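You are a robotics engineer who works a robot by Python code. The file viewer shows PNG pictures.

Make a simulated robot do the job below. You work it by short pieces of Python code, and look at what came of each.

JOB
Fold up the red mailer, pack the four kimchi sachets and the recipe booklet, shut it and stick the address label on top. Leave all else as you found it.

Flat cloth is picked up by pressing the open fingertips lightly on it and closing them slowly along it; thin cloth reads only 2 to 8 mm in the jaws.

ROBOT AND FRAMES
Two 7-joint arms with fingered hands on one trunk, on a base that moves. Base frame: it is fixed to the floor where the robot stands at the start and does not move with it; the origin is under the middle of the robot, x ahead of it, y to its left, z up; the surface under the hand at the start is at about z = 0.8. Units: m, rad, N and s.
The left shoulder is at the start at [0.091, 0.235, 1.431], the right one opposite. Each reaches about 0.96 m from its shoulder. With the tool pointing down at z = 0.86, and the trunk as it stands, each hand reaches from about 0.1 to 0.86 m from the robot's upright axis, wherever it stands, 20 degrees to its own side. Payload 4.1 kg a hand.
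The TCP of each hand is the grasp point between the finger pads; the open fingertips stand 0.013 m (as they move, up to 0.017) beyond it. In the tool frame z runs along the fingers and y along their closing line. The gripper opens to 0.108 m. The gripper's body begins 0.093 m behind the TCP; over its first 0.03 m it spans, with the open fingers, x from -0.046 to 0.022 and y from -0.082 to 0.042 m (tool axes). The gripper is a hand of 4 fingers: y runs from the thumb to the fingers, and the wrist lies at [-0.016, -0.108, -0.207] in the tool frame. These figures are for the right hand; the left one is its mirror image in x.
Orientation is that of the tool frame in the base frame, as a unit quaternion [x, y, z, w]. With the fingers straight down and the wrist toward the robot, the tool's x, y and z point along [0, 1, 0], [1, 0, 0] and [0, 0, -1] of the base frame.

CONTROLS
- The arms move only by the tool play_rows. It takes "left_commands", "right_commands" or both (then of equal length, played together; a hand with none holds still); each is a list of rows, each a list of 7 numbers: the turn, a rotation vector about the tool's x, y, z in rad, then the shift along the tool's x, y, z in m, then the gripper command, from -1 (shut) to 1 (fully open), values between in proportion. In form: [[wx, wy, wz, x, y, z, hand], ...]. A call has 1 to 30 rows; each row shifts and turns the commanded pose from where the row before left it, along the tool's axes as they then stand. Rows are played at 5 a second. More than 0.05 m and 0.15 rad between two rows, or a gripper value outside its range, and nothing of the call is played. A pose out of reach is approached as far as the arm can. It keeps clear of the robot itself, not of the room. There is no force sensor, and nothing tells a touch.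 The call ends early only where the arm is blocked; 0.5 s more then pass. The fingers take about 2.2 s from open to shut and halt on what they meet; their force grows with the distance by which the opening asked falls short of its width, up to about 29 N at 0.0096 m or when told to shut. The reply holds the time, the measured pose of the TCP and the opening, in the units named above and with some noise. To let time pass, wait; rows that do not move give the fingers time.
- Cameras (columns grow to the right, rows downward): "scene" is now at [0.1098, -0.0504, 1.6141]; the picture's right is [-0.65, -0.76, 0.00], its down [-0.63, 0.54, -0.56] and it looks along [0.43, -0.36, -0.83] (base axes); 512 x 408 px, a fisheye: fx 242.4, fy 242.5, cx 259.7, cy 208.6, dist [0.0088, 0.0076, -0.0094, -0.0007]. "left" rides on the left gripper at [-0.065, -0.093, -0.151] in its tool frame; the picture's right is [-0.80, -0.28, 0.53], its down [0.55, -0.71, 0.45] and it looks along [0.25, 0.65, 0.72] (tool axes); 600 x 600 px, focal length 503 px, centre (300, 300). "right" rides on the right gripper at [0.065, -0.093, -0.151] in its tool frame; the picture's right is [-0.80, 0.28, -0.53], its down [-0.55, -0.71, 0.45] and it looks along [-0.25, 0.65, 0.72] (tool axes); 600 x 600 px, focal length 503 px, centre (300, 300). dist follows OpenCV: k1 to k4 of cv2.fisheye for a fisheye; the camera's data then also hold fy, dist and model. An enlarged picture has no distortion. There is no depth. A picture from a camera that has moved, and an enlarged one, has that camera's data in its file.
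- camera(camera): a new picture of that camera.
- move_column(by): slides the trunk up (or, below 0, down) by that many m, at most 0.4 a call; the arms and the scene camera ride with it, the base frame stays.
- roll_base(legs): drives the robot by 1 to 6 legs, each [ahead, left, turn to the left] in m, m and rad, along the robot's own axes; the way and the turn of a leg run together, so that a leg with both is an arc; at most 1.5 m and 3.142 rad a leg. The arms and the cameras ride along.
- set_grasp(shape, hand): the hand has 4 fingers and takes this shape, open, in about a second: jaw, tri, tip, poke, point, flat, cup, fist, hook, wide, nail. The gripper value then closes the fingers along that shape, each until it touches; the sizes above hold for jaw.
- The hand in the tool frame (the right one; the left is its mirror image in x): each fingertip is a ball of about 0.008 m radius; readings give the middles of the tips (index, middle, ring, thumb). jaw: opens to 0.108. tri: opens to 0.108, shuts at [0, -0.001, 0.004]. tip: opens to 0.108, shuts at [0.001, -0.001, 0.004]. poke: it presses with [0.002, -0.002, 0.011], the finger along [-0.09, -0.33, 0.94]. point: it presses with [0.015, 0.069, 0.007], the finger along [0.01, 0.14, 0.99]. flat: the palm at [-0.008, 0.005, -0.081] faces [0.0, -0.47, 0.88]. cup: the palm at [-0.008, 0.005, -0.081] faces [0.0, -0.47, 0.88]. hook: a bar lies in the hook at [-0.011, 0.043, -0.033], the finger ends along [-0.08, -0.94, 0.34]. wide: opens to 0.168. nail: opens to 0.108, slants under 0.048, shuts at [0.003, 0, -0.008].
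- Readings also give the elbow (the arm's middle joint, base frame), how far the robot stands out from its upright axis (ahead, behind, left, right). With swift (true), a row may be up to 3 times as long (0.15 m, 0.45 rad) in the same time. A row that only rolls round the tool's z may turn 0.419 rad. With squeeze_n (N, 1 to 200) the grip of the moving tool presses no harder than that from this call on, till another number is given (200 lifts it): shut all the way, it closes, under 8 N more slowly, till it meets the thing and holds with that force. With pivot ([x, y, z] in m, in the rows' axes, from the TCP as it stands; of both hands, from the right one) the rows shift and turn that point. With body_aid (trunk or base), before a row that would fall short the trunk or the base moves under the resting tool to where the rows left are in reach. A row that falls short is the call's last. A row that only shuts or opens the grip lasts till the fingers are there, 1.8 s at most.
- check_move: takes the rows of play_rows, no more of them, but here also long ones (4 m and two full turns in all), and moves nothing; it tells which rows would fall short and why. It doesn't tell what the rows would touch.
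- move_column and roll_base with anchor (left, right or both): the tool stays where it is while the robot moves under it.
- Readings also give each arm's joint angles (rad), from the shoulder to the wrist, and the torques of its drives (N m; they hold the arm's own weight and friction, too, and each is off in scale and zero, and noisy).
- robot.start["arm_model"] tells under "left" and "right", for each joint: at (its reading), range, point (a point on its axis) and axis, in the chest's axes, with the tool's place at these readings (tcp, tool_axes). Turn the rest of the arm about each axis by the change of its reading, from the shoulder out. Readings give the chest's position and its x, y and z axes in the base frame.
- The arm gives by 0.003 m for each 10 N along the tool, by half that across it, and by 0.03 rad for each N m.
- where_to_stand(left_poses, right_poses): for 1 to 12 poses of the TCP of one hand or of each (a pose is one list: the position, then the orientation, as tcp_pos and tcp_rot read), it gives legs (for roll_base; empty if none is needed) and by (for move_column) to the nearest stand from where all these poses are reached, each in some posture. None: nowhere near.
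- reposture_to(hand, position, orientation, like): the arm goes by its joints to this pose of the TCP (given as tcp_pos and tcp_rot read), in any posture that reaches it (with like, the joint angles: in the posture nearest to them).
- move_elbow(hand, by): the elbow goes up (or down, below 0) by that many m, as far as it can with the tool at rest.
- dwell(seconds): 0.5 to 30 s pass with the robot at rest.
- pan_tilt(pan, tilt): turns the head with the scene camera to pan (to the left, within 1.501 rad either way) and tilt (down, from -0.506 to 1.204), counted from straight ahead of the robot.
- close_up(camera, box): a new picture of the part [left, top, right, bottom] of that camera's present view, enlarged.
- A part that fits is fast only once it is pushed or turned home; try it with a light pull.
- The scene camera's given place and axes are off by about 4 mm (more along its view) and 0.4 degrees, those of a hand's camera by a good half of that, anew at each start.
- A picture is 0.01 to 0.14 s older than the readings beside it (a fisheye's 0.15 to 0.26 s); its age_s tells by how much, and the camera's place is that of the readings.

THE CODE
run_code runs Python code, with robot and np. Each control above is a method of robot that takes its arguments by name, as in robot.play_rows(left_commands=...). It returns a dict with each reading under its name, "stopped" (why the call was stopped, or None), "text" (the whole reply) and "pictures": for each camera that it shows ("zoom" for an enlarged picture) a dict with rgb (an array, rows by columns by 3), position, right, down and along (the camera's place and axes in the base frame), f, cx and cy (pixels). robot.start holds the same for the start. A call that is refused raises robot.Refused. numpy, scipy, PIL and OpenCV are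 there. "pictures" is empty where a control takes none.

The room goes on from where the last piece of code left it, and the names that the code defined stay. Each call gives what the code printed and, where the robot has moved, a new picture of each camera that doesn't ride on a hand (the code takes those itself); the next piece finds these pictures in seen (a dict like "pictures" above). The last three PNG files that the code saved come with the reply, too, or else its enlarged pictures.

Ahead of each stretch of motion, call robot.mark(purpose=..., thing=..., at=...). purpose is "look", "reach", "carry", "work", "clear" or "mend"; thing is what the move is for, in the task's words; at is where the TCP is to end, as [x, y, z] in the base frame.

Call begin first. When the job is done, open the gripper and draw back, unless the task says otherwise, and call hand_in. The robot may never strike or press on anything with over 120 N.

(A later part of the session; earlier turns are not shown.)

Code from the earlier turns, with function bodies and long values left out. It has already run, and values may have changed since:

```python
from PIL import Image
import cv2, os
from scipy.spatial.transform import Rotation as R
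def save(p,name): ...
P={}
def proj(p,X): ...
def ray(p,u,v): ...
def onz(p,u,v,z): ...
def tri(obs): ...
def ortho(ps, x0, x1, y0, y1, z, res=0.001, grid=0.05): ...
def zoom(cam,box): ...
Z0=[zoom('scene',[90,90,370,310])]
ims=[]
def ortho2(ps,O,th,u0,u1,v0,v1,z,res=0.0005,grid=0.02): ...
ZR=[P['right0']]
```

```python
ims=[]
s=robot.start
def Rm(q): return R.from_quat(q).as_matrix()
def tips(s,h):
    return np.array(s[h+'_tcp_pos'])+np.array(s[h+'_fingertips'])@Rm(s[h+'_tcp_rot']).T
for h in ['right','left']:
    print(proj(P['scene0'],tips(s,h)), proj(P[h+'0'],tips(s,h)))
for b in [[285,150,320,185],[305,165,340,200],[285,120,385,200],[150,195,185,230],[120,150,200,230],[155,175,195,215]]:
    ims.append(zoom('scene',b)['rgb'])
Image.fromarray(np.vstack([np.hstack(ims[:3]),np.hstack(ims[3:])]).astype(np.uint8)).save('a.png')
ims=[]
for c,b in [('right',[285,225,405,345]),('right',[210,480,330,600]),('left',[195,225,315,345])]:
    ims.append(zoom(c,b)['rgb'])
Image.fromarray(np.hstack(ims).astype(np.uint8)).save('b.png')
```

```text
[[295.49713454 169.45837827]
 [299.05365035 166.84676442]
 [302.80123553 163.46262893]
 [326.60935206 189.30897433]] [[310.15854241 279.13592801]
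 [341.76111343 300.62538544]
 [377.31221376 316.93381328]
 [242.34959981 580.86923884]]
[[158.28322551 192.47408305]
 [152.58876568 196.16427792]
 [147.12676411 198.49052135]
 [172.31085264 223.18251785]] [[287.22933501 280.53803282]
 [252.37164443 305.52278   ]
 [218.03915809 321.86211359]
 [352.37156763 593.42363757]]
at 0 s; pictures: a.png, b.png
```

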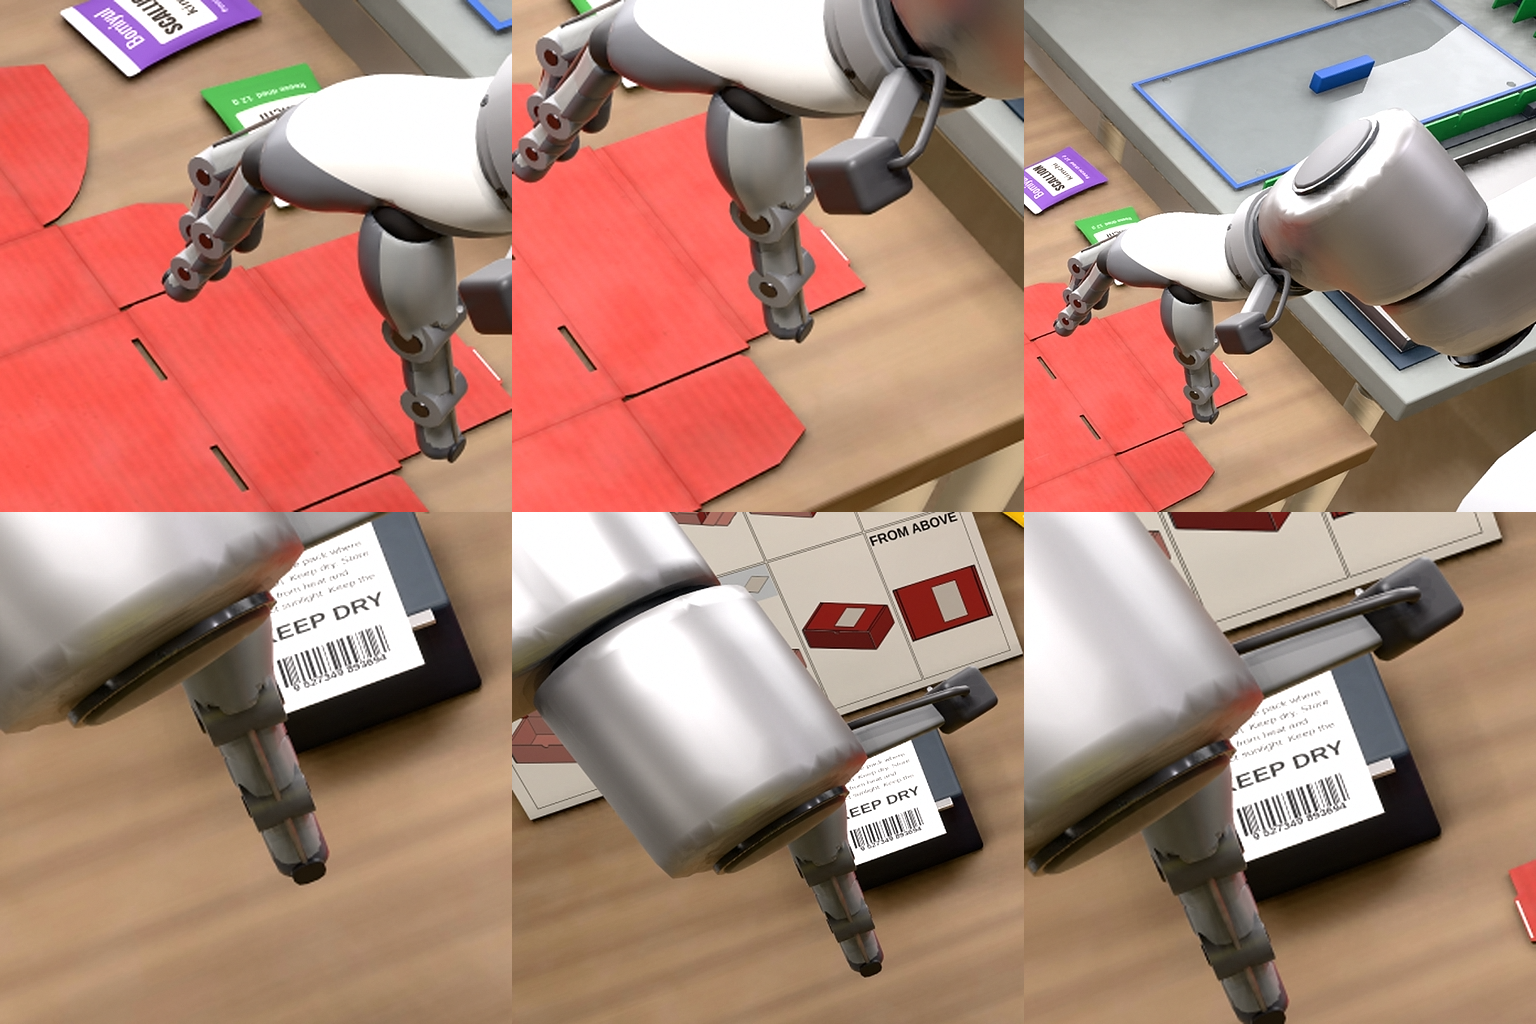

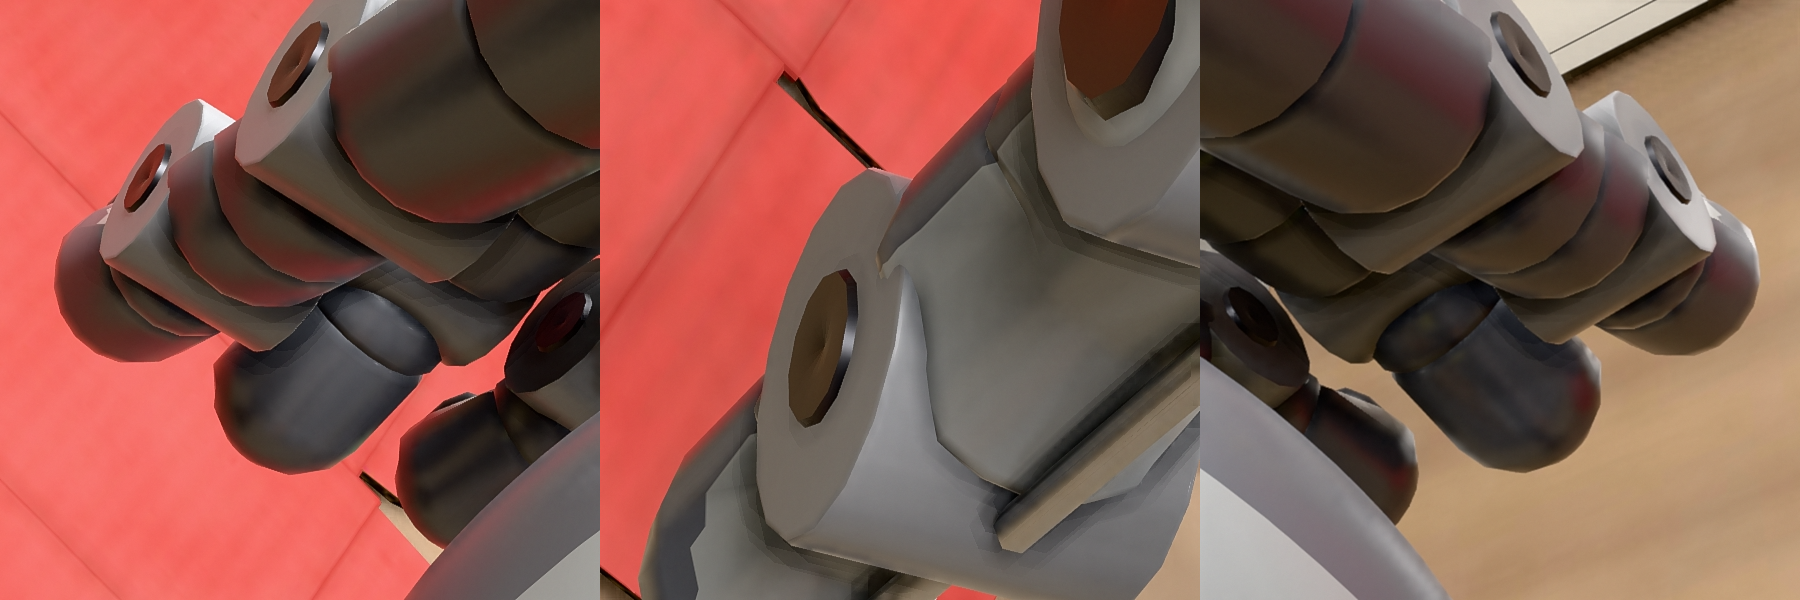

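```python
from scipy.optimize import least_squares
AM=robot.start['arm_model']
def fk(h,q,allpts=False):
    m=AM[h]; Rr=np.eye(3); t=np.zeros(3); pts=[]
    for i in range(7):
        a=np.array(m['axis'][i]); a/=np.linalg.norm(a); p=np.array(m['point'][i])
        pts.append(Rr@p+t)
        Ri=R.from_rotvec(a*(q[i]-m['at'][i])).as_matrix()
        t=Rr@(p-Ri@p)+t; Rr=Rr@Ri
    pos=Rr@np.array(m['tcp'])+t; Rt=Rr@np.array(m['tool_axes']).T
    return (pos,Rt,np.array(pts)) if allpts else (pos,Rt)
for h in ['left','right']:
    pos,Rt,pts=fk(h,robot.start[h+'_joint angles'],True)
    print(h,np.linalg.norm(pts[3]-pts[1]),np.linalg.norm(pts[5]-pts[3]))
# feature matches, in the ortho pictures (px) of scene and right camera, z=0.802
def o2w(px,py,z=0.802,O=(0.547,-0.487),th=-0.25,u1=0.42,v1=0.33,res=0.0005):
    u=u1-py*res; v=v1-px*res; c,s=np.cos(th),np.sin(th)
    return np.array([O[0]+c*u-s*v,O[1]+s*u+c*v,z])
M={'slotLB':((415,750),(423,746)),'slotLF':((414,922),(422,920)),'slotRB':((896,752),(913,749)),'slotRF':((896,923),(912,923)),
'notch':((654,1131),(665,1134)),'fwR':((903,1154),(917,1157)),'lidL':((423,206),(435,190)),'flapL':((289,268),(297,252)),'earL':((255,556),(262,546)),'inL':((83,686),(86,679)),'stripL':((245,673),(253,665))}
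for k,(a,b) in M.items():
    A=o2w(*a); B=o2w(*b)
    X,e=tri([(P['scene0'],*proj(P['scene0'],A)),(P['right0'],*proj(P['right0'],B))])
    print(k,X.round(4),np.round(e,4))
```

```text
left 0.3841629493397335 0.3341230601751442
right 0.3841357450042021 0.33658448887129866
slotLB [ 0.6263 -0.3827  0.7951] [0.001 0.001]
slotLF [ 0.5418 -0.3604  0.7948] [0.0003 0.0003]
slotRB [ 0.5782 -0.6337  0.7724] [0.0014 0.0014]
slotRF [ 0.4913 -0.6121  0.7699] [0.0007 0.0007]
notch [ 0.4087 -0.4532  0.7917] [0.0018 0.0018]
fwR [ 0.3667 -0.576   0.7879] [0.0028 0.0028]
lidL [ 0.8927 -0.4565  0.7964] [0.0036 0.0036]
flapL [ 0.8771 -0.382   0.7984] [0.0032 0.0032]
earL [ 0.7408 -0.3288  0.7973] [0.0022 0.0022]
inL [ 0.6963 -0.2276  0.7997] [0.0015 0.0015]
stripL [ 0.6854 -0.3094  0.7961] [0.0018 0.0018]
at 0 s; pictures: none, as the robot has not moved
```

```python
th=-0.25; O=np.array([0.547,-0.487])
tgt=O-0.47*np.array([np.cos(th),np.sin(th)])
D=tgt-np.array([0.0013,-0.0017])
V=np.array([[np.sin(th)/th,-(1-np.cos(th))/th],[(1-np.cos(th))/th,np.sin(th)/th]])
al=np.linalg.solve(V,D); print(tgt,al)
robot.mark(purpose='reach',thing='red mailer',at=[0.547,-0.487,0.9])
r=robot.roll_base(legs=[[float(al[0]),float(al[1]),th]]); print(r['text'])
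r=robot.pan_tilt(pan=0.0,tilt=1.0); print(r['text']); S=r
```

```text
[ 0.09161116 -0.37072014] [ 0.13596782 -0.35580726]
t: 2.7
left_tcp_pos: [0.6089, -0.5849, 1.0943]
left_tcp_rot: [0.79, 0.613, 0.0, -0.001]
left_opening: 0.1077
left_shape: jaw
left_fingertips: [[-0.0097, 0.0612, 0.0037], [0.0104, 0.0609, 0.0037], [0.0278, 0.0614, 0.0001], [0.0064, -0.0615, 0.0028]]
left_joint angles: [1.271, 0.384, -1.227, 1.738, -2.473, 1.604, -1.613]
left_joint torques: [25.15, 3.32, 10.73, 1.65, -0.35, -0.03, -0.03]
left_elbow: [0.6042, -0.2237, 1.33]
right_tcp_pos: [0.3393, -0.9427, 1.0499]
right_tcp_rot: [0.79, 0.614, 0.0, -0.001]
right_opening: 0.1076
right_shape: jaw
right_fingertips: [[0.0084, 0.0608, 0.0035], [-0.0102, 0.0622, 0.0045], [-0.028, 0.0625, 0.0001], [-0.0064, -0.0605, 0.0021]]
right_joint angles: [-0.78, 1.826, -0.218, 2.159, -0.234, -0.363, 1.906]
right_joint torques: [4.08, 11.33, 5.24, 1.58, -0.2, -0.24, 0.05]
right_elbow: [-0.0054, -0.9754, 1.4964]
trunk travel left (down, up): [-0.923, 0.017]
robot x, y, heading: [0.0941, -0.3663, -0.253]
stands out: [0.637, 0.289, 0.331, 0.684]
chest position: [0.0943, -0.3684, 1.4166]
chest axes: [[0.9688, -0.248, -0.0025], [0.248, 0.9688, 0.0001], [0.0024, -0.0008, 1.0]]
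head pan, tilt: [-0.705, 0.97]
t: 4.2
left_tcp_pos: [0.6085, -0.5879, 1.0948]
left_tcp_rot: [0.79, 0.613, 0.001, -0.001]
left_opening: 0.1077
left_shape: jaw
left_fingertips: [[-0.0097, 0.0612, 0.0037], [0.0104, 0.0609, 0.0037], [0.0278, 0.0614, 0.0001], [0.0064, -0.0615, 0.0028]]
left_joint angles: [1.271, 0.382, -1.227, 1.737, -2.473, 1.602, -1.613]
left_joint torques: [24.19, 3.33, 11.08, 1.35, -0.23, 0.09, -0.05]
left_elbow: [0.6042, -0.2237, 1.33]
right_tcp_pos: [0.3391, -0.9465, 1.0486]
right_tcp_rot: [0.79, 0.614, 0.0, -0.002]
right_opening: 0.1076
right_shape: jaw
right_fingertips: [[0.0084, 0.0608, 0.0035], [-0.0102, 0.0622, 0.0045], [-0.028, 0.0625, 0.0001], [-0.0064, -0.0605, 0.0021]]
right_joint angles: [-0.777, 1.824, -0.222, 2.155, -0.232, -0.361, 1.904]
right_joint torques: [3.98, 11.38, 5.7, 2.41, -0.23, -0.19, 0.04]
right_elbow: [-0.0054, -0.9754, 1.4964]
trunk travel left (down, up): [-0.923, 0.017]
robot x, y, heading: [0.0941, -0.3662, -0.253]
stands out: [0.638, 0.289, 0.328, 0.687]
chest position: [0.0939, -0.3708, 1.4151]
chest axes: [[0.9688, -0.2478, -0.003], [0.2479, 0.9688, 0.0022], [0.0024, -0.0029, 1.0]]
head pan, tilt: [-0.002, 0.998]
at 4 s; pictures: scene
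```

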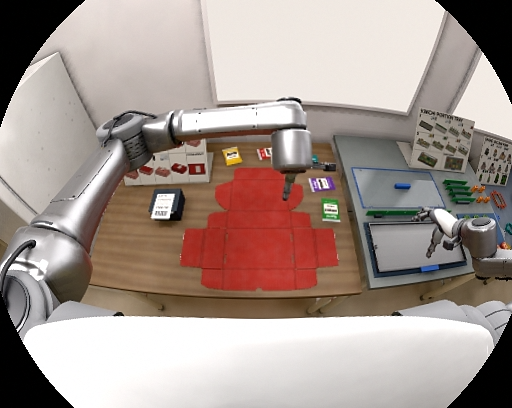

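```python
P['scene1']=seen['scene']
print({k:v for k,v in seen['scene'].items() if k!='rgb'})
Z1=[zoom('scene',[140,120,380,310])]
for u in range(170,340,55):
    for v in range(135,260,50):
        Z1.append(zoom('scene',[u,v,u+70,v+70]))
P['left1']=robot.camera(camera='left')['pictures']['left']; save(P['left1'],'c.png')
ZL=[P['left1']]
for u in range(210,480,120):
    for v in range(0,560,112):
        ZL.append(zoom('left',[u,min(v,450),u+150,min(v,450)+150]))
Image.fromarray(ortho2(Z1,(0.547,-0.487),-0.25,-0.2,0.42,-0.33,0.33,0.802)).save('a.png')
Image.fromarray(ortho2(ZL,(0.547,-0.487),-0.25,-0.2,0.42,-0.33,0.33,0.802)).save('b.png')
```

```text
{'position': array([ 0.2114, -0.4024,  1.6121]), 'right': array([-0.2495, -0.9684, -0.0022]), 'down': array([-0.8156,  0.2114, -0.5386]), 'along': array([ 0.522 , -0.1326, -0.8425]), 'f': 242.4, 'cx': 259.7, 'cy': 208.6, 'fy': 242.5, 'dist': array([ 0.0088,  0.0076, -0.0094, -0.0007]), 'model': 'fisheye', 'age_s': 0.211}
at 4 s; pictures: c.png, a.png, b.png
```

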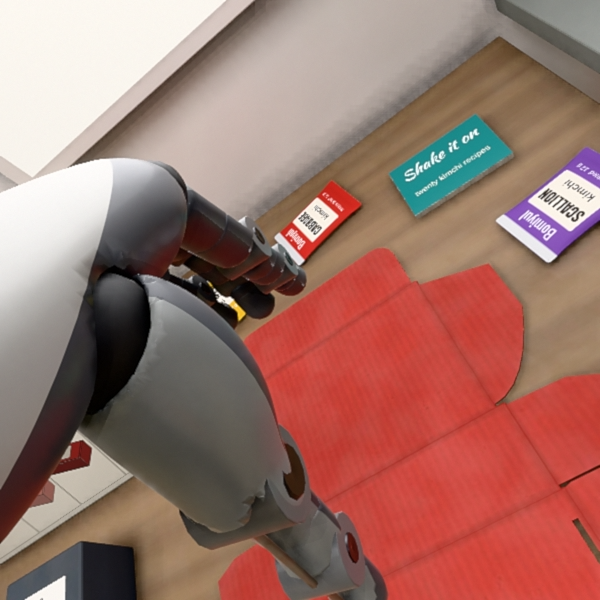

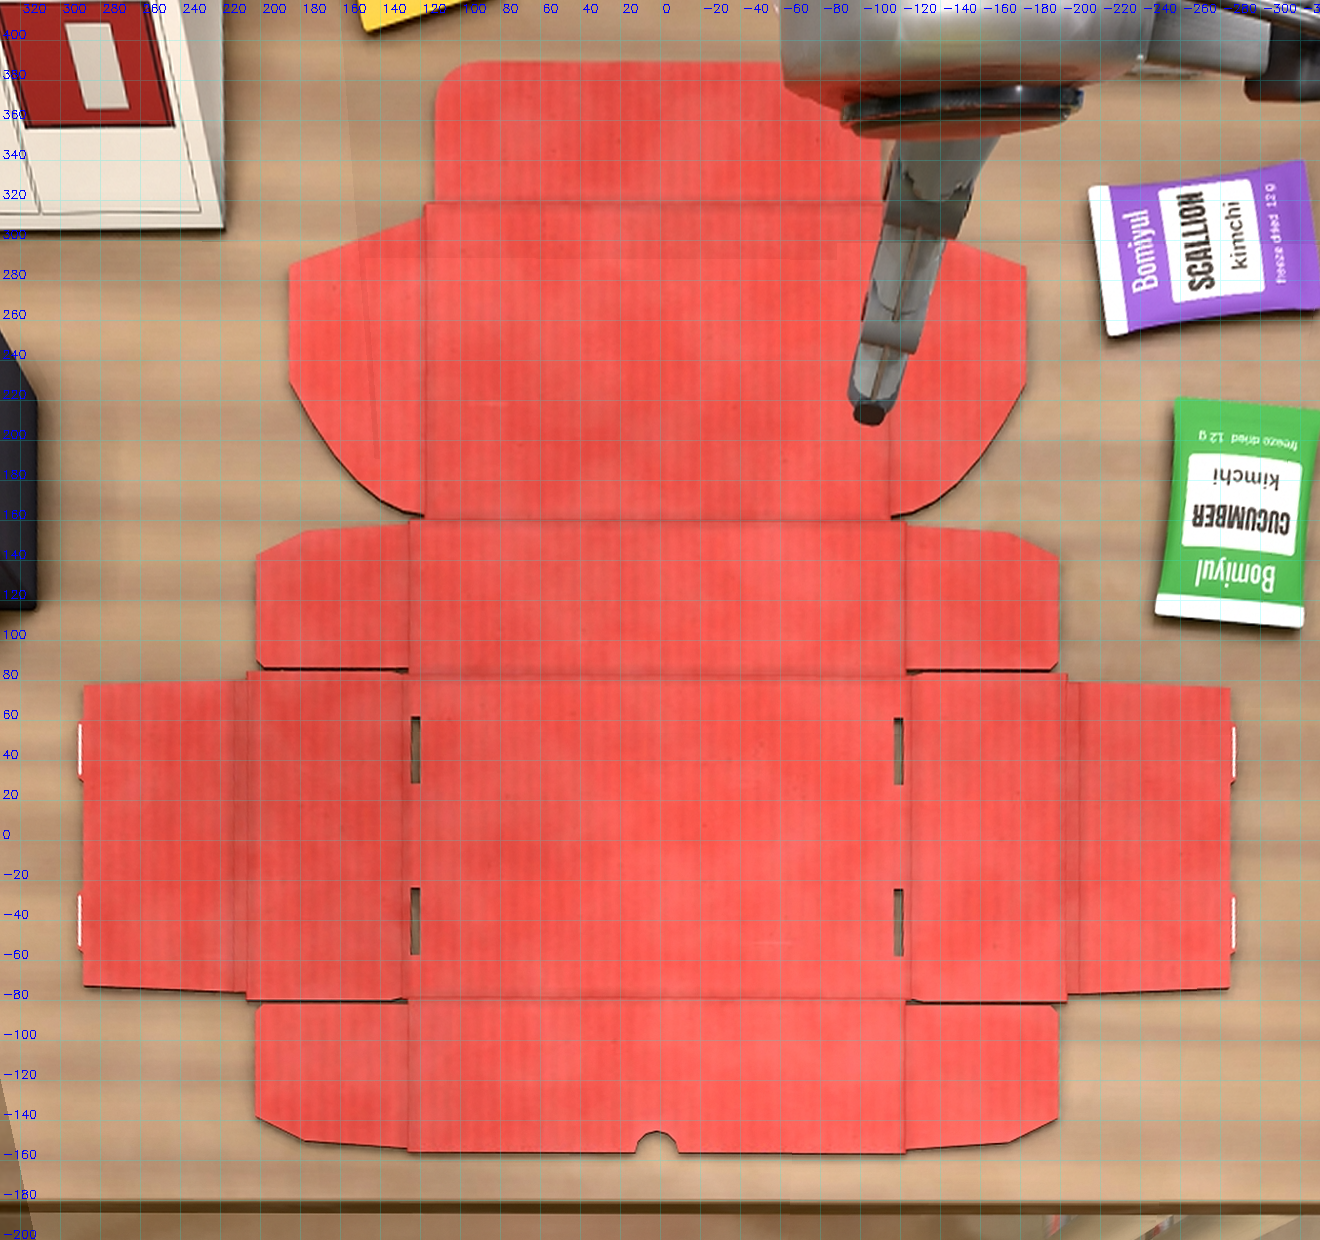

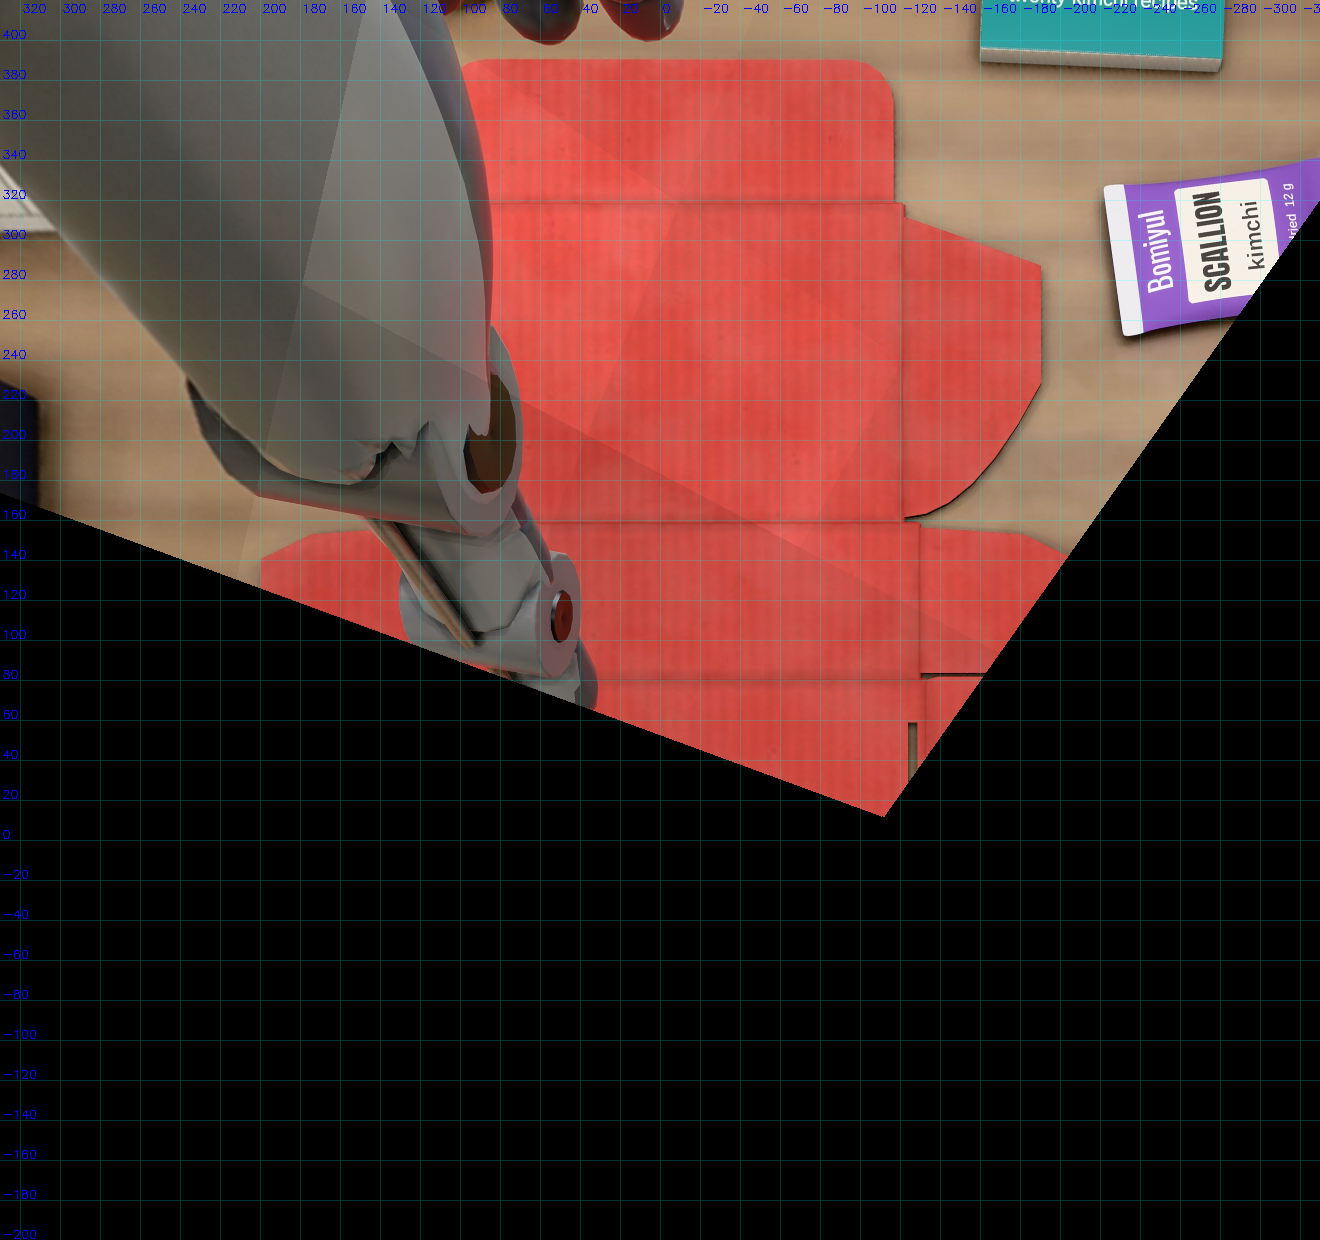

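```python
def drawtips(p,s,hs=('left','right'),im=None):
    im=np.ascontiguousarray(np.asarray(p['rgb']).astype(np.uint8)).copy() if im is None else im
    for h in hs:
        for X in tips(s,h):
            uv=proj(p,X)
            if np.all(np.isfinite(uv)) and abs(uv).max()<5000:
                rr=p['f']*0.008/((X-p['position'])@p['along'])
                cv2.circle(im,(int(round((uv[0]-.5)*8)),int(round((uv[1]-.5)*8))),int(rr*8),(0,255,0),1,cv2.LINE_AA,3)
    return im
def zat(cam,X,half,p=None):
    p=p or robot.camera(camera=cam)['pictures'][cam]
    uv=proj(p,X); H,W=p['rgb'].shape[:2]
    u=int(np.clip(uv[0]-half,0,W-2*half)); v=int(np.clip(uv[1]-half,0,H-2*half))
    return zoom(cam,[u,v,u+2*half,v+2*half])
S=robot.camera(camera='scene'); print(S.keys())
```

```text
dict_keys(['stopped', 'text', 'taken', 'pictures'])
at 4 s; pictures: none, as the robot has not moved
```

```python
print(S['text'],S['taken'])
S=r
zs=[zat('scene',tips(S,'left')[3],18,P['scene1']),zat('scene',tips(S,'right')[3],18,P['scene1']),zat('scene',tips(S,'right')[0],18,P['scene1'])]
CAL1=zs
Image.fromarray(np.hstack([drawtips(z,S) for z in zs])).save('a.png')
zs=[zat('left',tips(S,'left')[1],55),zat('right',tips(S,'right')[1],55)]
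CAL2=zs
Image.fromarray(np.hstack([drawtips(z,S) for z in zs])).save('b.png')
for z in CAL1+CAL2: print(z['f'], proj(z,tips(S,'left')).round(0).tolist(), proj(z,tips(S,'right')).round(0).tolist())
```

```text
taken 
1910.0 [[278.0, -7.0], [223.0, -6.0], [176.0, -14.0], [256.0, 264.0]] [[1464.0, 460.0], [1515.0, 458.0], [1576.0, 451.0], [1678.0, 804.0]]
1823.4 [[-1100.0, -530.0], [-1152.0, -529.0], [-1197.0, -537.0], [-1121.0, -272.0]] [[33.0, -84.0], [81.0, -86.0], [139.0, -93.0], [237.0, 244.0]]
1910.0 [[-941.0, -208.0], [-996.0, -207.0], [-1042.0, -215.0], [-963.0, 63.0]] [[246.0, 259.0], [297.0, 257.0], [357.0, 250.0], [460.0, 603.0]]
2745.3 [[492.0, 168.0], [302.0, 304.0], [116.0, 394.0], [855.0, 1858.0]] [[23170.0, -4746.0], [25674.0, -5770.0], [31702.0, -7917.0], [nan, nan]]
2745.3 [[-3121.0, -4651.0], [-3425.0, -4929.0], [-3712.0, -5271.0], [-6405.0, -6327.0]] [[128.0, 183.0], [301.0, 301.0], [496.0, 390.0], [-231.0, 1857.0]]
at 4 s; pictures: a.png, b.png
```

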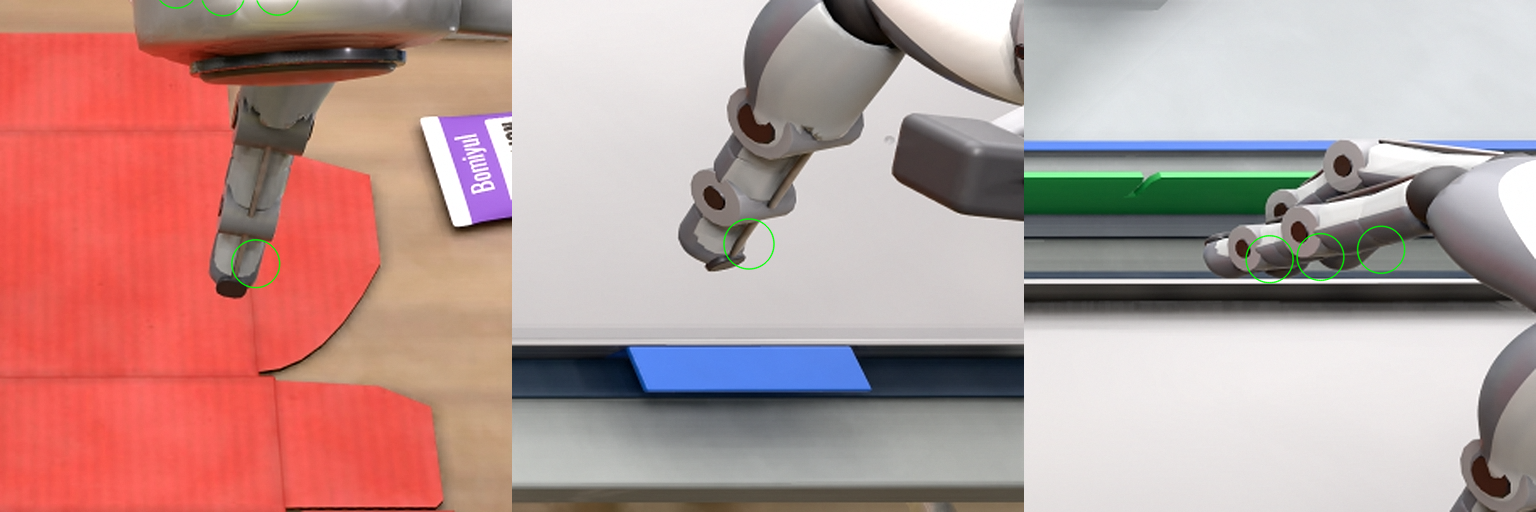

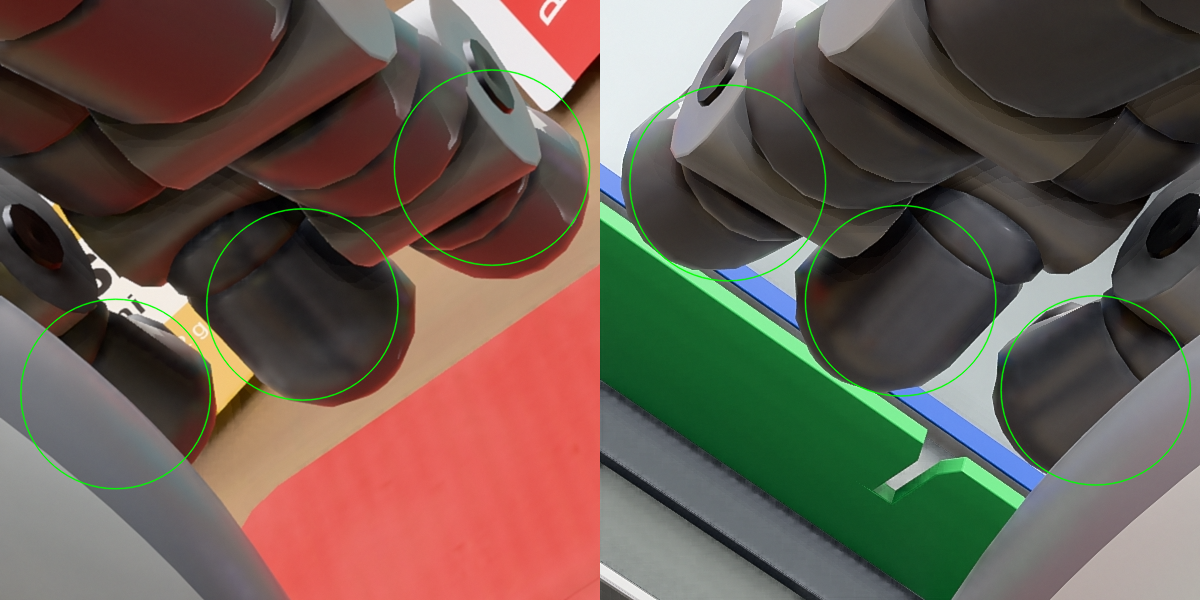

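```python
s0=robot.start
outs=[]
for X in [tips(s0,'left')[3],tips(s0,'right')[3],tips(s0,'right')[0]]:
    best=None
    for z in Z0[1:]:
        uv=proj(z,X); d=np.abs(uv-256).max()
        if best is None or d<best[0]: best=(d,z,uv)
    d,z,uv=best; im=drawtips(z,s0)
    M_=np.array([[4,0,256-4*uv[0]+1.5],[0,4,256-4*uv[1]+1.5]])
    outs.append(cv2.warpAffine(im,M_,(512,512),flags=cv2.INTER_CUBIC)); print(uv,z['f'])
    CAL1.append(z)
Image.fromarray(np.hstack(outs)).save('a.png')
```

```text
[190.52314514  65.35566445] 1516.6
[ 76.26915115 227.65574807] 1495.4
[253.18585091  77.58747664] 1701.1
at 4 s; pictures: a.png
```

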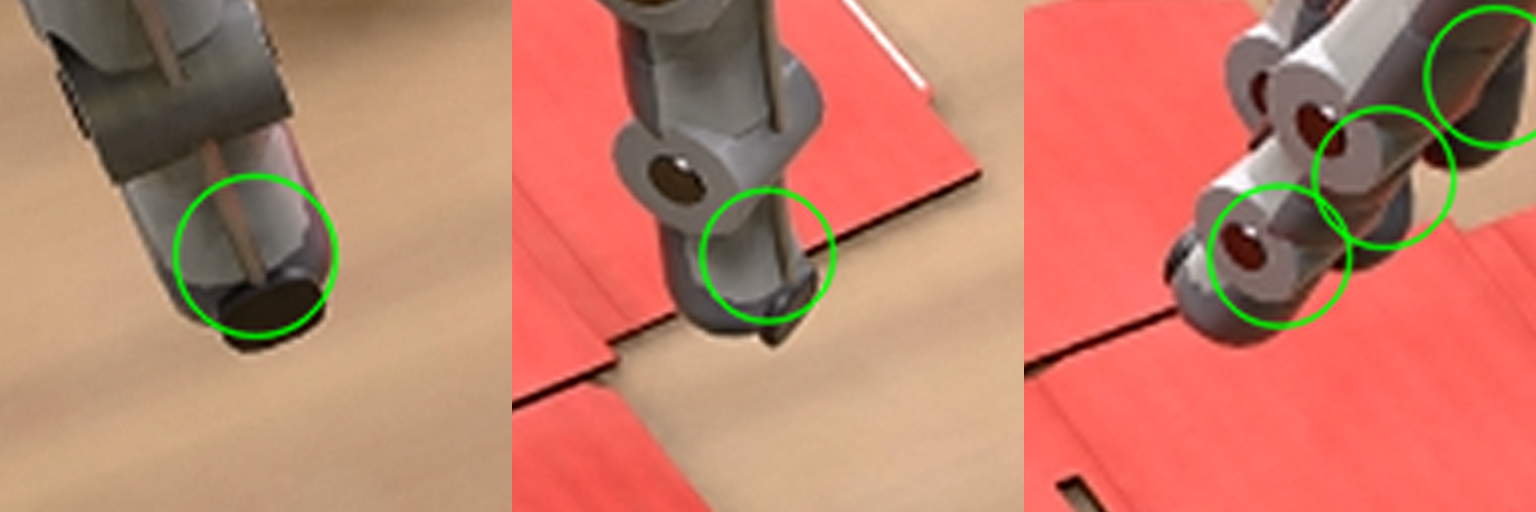

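```python
kw=dict(O=(0.547,-0.487),th=-0.25,u0=-0.2,u1=0.42,v0=-0.33,v1=0.33,z=0.802,grid=0)
OI={'scene0':ortho2(Z0,**kw),'scene1':ortho2(Z1,**kw),'right0':ortho2(ZR,**kw),'left1':ortho2(ZL,**kw),'left0':ortho2([P['left0']],**kw)}
def feat(im):
    f=im.astype(np.float32)+8
    return cv2.GaussianBlur((f[...,0]-f[...,1])/(f[...,0]+f[...,1]),(0,0),1.0)
FI={k:feat(v) for k,v in OI.items()}
FE={'slotLB':(415,750),'slotLF':(415,922),'slotRB':(898,751),'slotRF':(898,922),'notch':(656,1135),'tuckL':(440,72),'tuckR':(876,72),'flapL':(290,267),'flapR':(1026,267),
'earLB':(257,555),'earRB':(1057,555),'inLB':(84,686),'inLF':(84,986),'inRB':(1230,688),'inRF':(1229,988),'earLF':(257,1117),'earRF':(1057,1119),'lidL':(427,206),'lidR':(890,206),'nkL':(420,518),'nkR':(896,518)}
OBS=[]
for k,(x,y) in FE.items():
    hw=40 if 'slot' in k else 30
    T=FI['scene1'][y-hw:y+hw,x-hw:x+hw]
    line=k
    for vn in FI:
        m=26; x0=max(x-hw-m,0); y0=max(y-hw-m,0)
        sub=FI[vn][y0:y+hw+m,x0:x+hw+m]
        c=cv2.matchTemplate(sub,T,cv2.TM_CCOEFF_NORMED); _,mx,_,loc=cv2.minMaxLoc(c)
        px,py=x0+loc[0]+hw,y0+loc[1]+hw
        if mx>0.9 and not(k in('tuckR','lidR','nkR')):
            OBS.append((k,vn,px,py)); line+=' | %s %d %d %.2f'%(vn,px-x,py-y,mx)
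    print(line)
```

```text
slotLB | scene0 -2 1 0.99 | scene1 0 0 1.00 | right0 8 -4 0.99
slotLF | scene0 -2 1 0.98 | scene1 0 0 1.00 | right0 7 -1 0.99
slotRB | scene0 -3 2 0.95 | scene1 0 0 1.00 | right0 14 -2 0.98
slotRF | scene0 -3 2 0.94 | scene1 0 0 1.00 | right0 13 0 0.98
notch | scene0 -4 2 0.99 | scene1 0 0 1.00 | right0 9 3 1.00
tuckL | scene0 -1 2 1.00 | scene1 0 0 1.00 | right0 11 -16 1.00 | left1 24 -10 0.91
tuckR
flapL | scene0 -1 0 1.00 | scene1 0 0 1.00 | right0 7 -13 1.00
flapR | scene0 -1 2 1.00 | scene1 0 0 1.00 | left1 15 -1 1.00
earLB | scene0 -1 0 1.00 | scene1 0 0 1.00 | right0 6 -8 1.00 | left1 5 3 0.99
earRB | scene0 -10 -4 0.91 | scene1 0 0 1.00 | left1 1 -6 0.93
inLB | scene0 -1 -1 1.00 | scene1 0 0 1.00 | right0 2 -7 1.00 | left0 7 0 1.00
inLF | scene0 -1 1 0.99 | scene1 0 0 1.00
inRB | scene1 0 0 1.00
inRF | scene0 -3 3 0.99 | scene1 0 0 1.00 | right0 21 -21 0.91
earLF | scene0 -2 2 0.99 | scene1 0 0 1.00
earRF | scene0 -3 1 1.00 | scene1 0 0 1.00
lidL | scene0 -2 2 1.00 | scene1 0 0 1.00 | right0 10 -13 1.00
lidR
nkL | scene0 -3 1 0.96 | scene1 0 0 1.00 | right0 8 -8 0.97
nkR
at 4 s; pictures: none, as the robot has not moved
```

```python
bad={('tuckL','left1'),('earRB','scene0'),('earRB','left1'),('inRF','right0')}
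OB=[o for o in OBS if (o[0],o[1]) not in bad]
# add by hand from the left1 ortho picture
OB+=[('slotRBtop','scene1',898,718),('slotRBtop','left1',912,723),('slotRBtop','right0',913,716),('lidR','scene1',890,204),]
OB=OB[:-1]
def axes(p): return np.stack([p['right'],p['down'],p['along']],1)
def camof(vn): return vn.rstrip('0123456789')
RAYS=[]
for k,vn,px,py in OB:
    W=o2w(px,py); p=P[vn]; d=W-p['position']; d/=np.linalg.norm(d)
    RAYS.append((k,camof(vn),p['position'],axes(p),axes(p).T@d))
KN=[]
def addknown(X,cam,parent,z,u,v,sig):
    KN.append((np.array(X),cam,parent['position'],axes(parent),axes(parent).T@ray(z,u,v),sig))
addknown(tips(S,'left')[3],'scene',P['scene1'],CAL1[0],233,264,0.001)
addknown(tips(S,'right')[3],'scene',P['scene1'],CAL1[1],191,236,0.001)
addknown(tips(S,'right')[0],'scene',P['scene1'],CAL1[2],204,256,0.001)
for X,z,dd in zip([tips(s0,'left')[3],tips(s0,'right')[3],tips(s0,'right')[0]],CAL1[3:],[(-1.5,0),(-9,2.5),(-10,6)]):
    uv=proj(z,X)+dd; addknown(X,'scene',P['scene0'],z,*uv,0.001)
for i,uv in zip([0,1,2],[(498,182),(322,313),(126,405)]): addknown(tips(S,'left')[i],'left',P['left1'],CAL2[0],*uv,0.0008)
for i,uv in zip([0,1,2],[(113,178),(285,298),(483,393)]): addknown(tips(S,'right')[i],'right',P['right0'] if False else robot.camera(camera='right')['pictures']['right'],CAL2[1],*uv,0.0008)
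names=sorted(set(r_[0] for r_ in RAYS)); cams=['scene','left','right']
def resid(x):
    C={c:x[6*i:6*i+6] for i,c in enumerate(cams)}; z0=x[18]; pts={n:np.r_[x[19+2*i:21+2*i],z0] for i,n in enumerate(names)}
    out=[]
    def rr(X,cam,pos,A,d,sig):
        c=C[cam]; o=pos+A@c[3:]; dd=A@R.from_rotvec(c[:3]).apply(d)
        return np.cross(X-o,dd)/sig
    for k,cam,pos,A,d in RAYS: out+=list(rr(pts[k],cam,pos,A,d,0.0008))
    for X,cam,pos,A,d,sig in KN: out+=list(rr(X,cam,pos,A,d,sig))
    out+=list(C['scene']/np.array([.006,.006,.006,.004,.004,.007]))
    for c in ['left','right']: out+=list(C[c]/np.array([.0035,.0035,.0035,.002,.002,.003]))
    return np.array(out)
x0=np.r_[np.zeros(18),0.802,np.concatenate([o2w(*[o[2:] for o in OB if o[0]==n][0])[:2] for n in names])]
sol=least_squares(resid,x0,x_scale=0.001); x=sol.x
cov=np.linalg.inv(sol.jac.T@sol.jac)
print(x[:18].reshape(3,6).round(4),x[18],np.sqrt(cov[18,18]),np.sqrt(np.mean(sol.fun**2)))
c,s=np.cos(-0.25),np.sin(-0.25)
for i,n in enumerate(names):
    d=x[19+2*i:21+2*i]-np.array([0.547,-0.487]); print(n,round((c*d[0]+s*d[1])*1000,1),round((-s*d[0]+c*d[1])*1000,1))
print(sol.fun[len(RAYS)*3:len(RAYS)*3+len(KN)*3].reshape(-1,3).round(1))
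CC={c:x[6*i:6*i+6].copy() for i,c in enumerate(cams)}
```

```text
[[ 0.0035  0.0017  0.0002  0.003   0.0018 -0.0113]
 [ 0.0015 -0.0009  0.0011 -0.0009 -0.0005  0.001 ]
 [ 0.0005 -0.0047 -0.0013  0.0016  0.0002 -0.0011]] 0.8037460384404232 0.001019840725474352 0.44547263570960494
earLB 143.0 198.9
earLF -141.6 199.3
earRB 142.8 -205.3
earRF -142.5 -204.6
flapL 288.9 182.1
flapR 288.3 -190.1
inLB 77.2 286.3
inLF -75.2 286.3
inRB 75.4 -292.6
inRF -76.8 -291.8
lidL 319.4 112.8
nkL 161.7 116.8
notch -150.7 -2.0
slotLB 44.3 119.2
slotLF -42.8 119.3
slotRB 43.5 -124.8
slotRBtop 60.1 -125.1
slotRF -42.9 -124.6
tuckL 387.3 105.9
[[ 1.4 -1.3  1.4]
 [ 0.5 -0.2  0.2]
 [ 0.3 -0.8  0.9]
 [ 0.6 -0.1  0.4]
 [-2.1  1.3 -1.8]
 [-0.8  0.7 -1. ]
 [ 0.5 -0.2  0.5]
 [-0.6  0.4 -0.5]
 [ 0.  -0.1 -0. ]
 [ 0.7 -0.1  0.7]
 [ 0.8  0.1  0.5]
 [ 0.5  0.5  0. ]]
at 4 s; pictures: none, as the robot has not moved
```

```python
TH=-0.2518; ZT=0.802
c,s=np.cos(-0.25),np.sin(-0.25)
OT=np.array([0.547+c*0.0005-s*(-0.0028),-0.487+s*0.0005+c*(-0.0028),ZT])
RT=R.from_rotvec([0,0,TH]).as_matrix()
def toT(X): return (np.asarray(X)-OT)@RT
def toB(X): return np.asarray(X)@RT.T+OT
def corr(p,cam,parent=None):
    parent=parent or p; A=axes(parent); c=CC[cam]; Q=A@R.from_rotvec(c[:3]).as_matrix()@A.T
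    q=dict(p); q['position']=toT(p['position']+A@c[3:])
    for k in ['right','down','along']: q[k]=RT.T@(Q@p[k])
    q['raw']=parent; q['cam']=cam
    return q
def cam(c):
    return corr(robot.camera(camera=c)['pictures'][c],c)
def zm(p,box):
    return corr(zoom(p['cam'],box),p['cam'],p['raw'])
def zc(p,X,half):
    uv=proj(p,X); H,W=p['rgb'].shape[:2]
    u=int(np.clip(uv[0]-half,0,W-2*half)); v=int(np.clip(uv[1]-half,0,H-2*half))
    return zm(p,[u,v,u+2*half,v+2*half])
def orthoT(ps,u0,u1,v0,v1,z,res=0.0005,grid=0.02): return ortho2(ps,(0,0),0,u0,u1,v0,v1,z,res,grid)
Z1c=[corr(z,'scene',P['scene1']) for z in Z1]
def sv(im,n): Image.fromarray(np.asarray(im).astype(np.uint8)).save(n)
sv(orthoT(Z1c,-0.19,0.18,-0.01,0.31,0.0017,res=0.00025,grid=0.01),'a.png')
sv(orthoT(Z1c,0.14,0.41,-0.01,0.22,0.0017,res=0.00025,grid=0.01),'b.png')
sv(orthoT(Z1c,-0.22,0.62,-0.42,0.62,0.0,res=0.001,grid=0.05),'c.png')
```

```text
at 4 s; pictures: a.png, b.png, c.png
```

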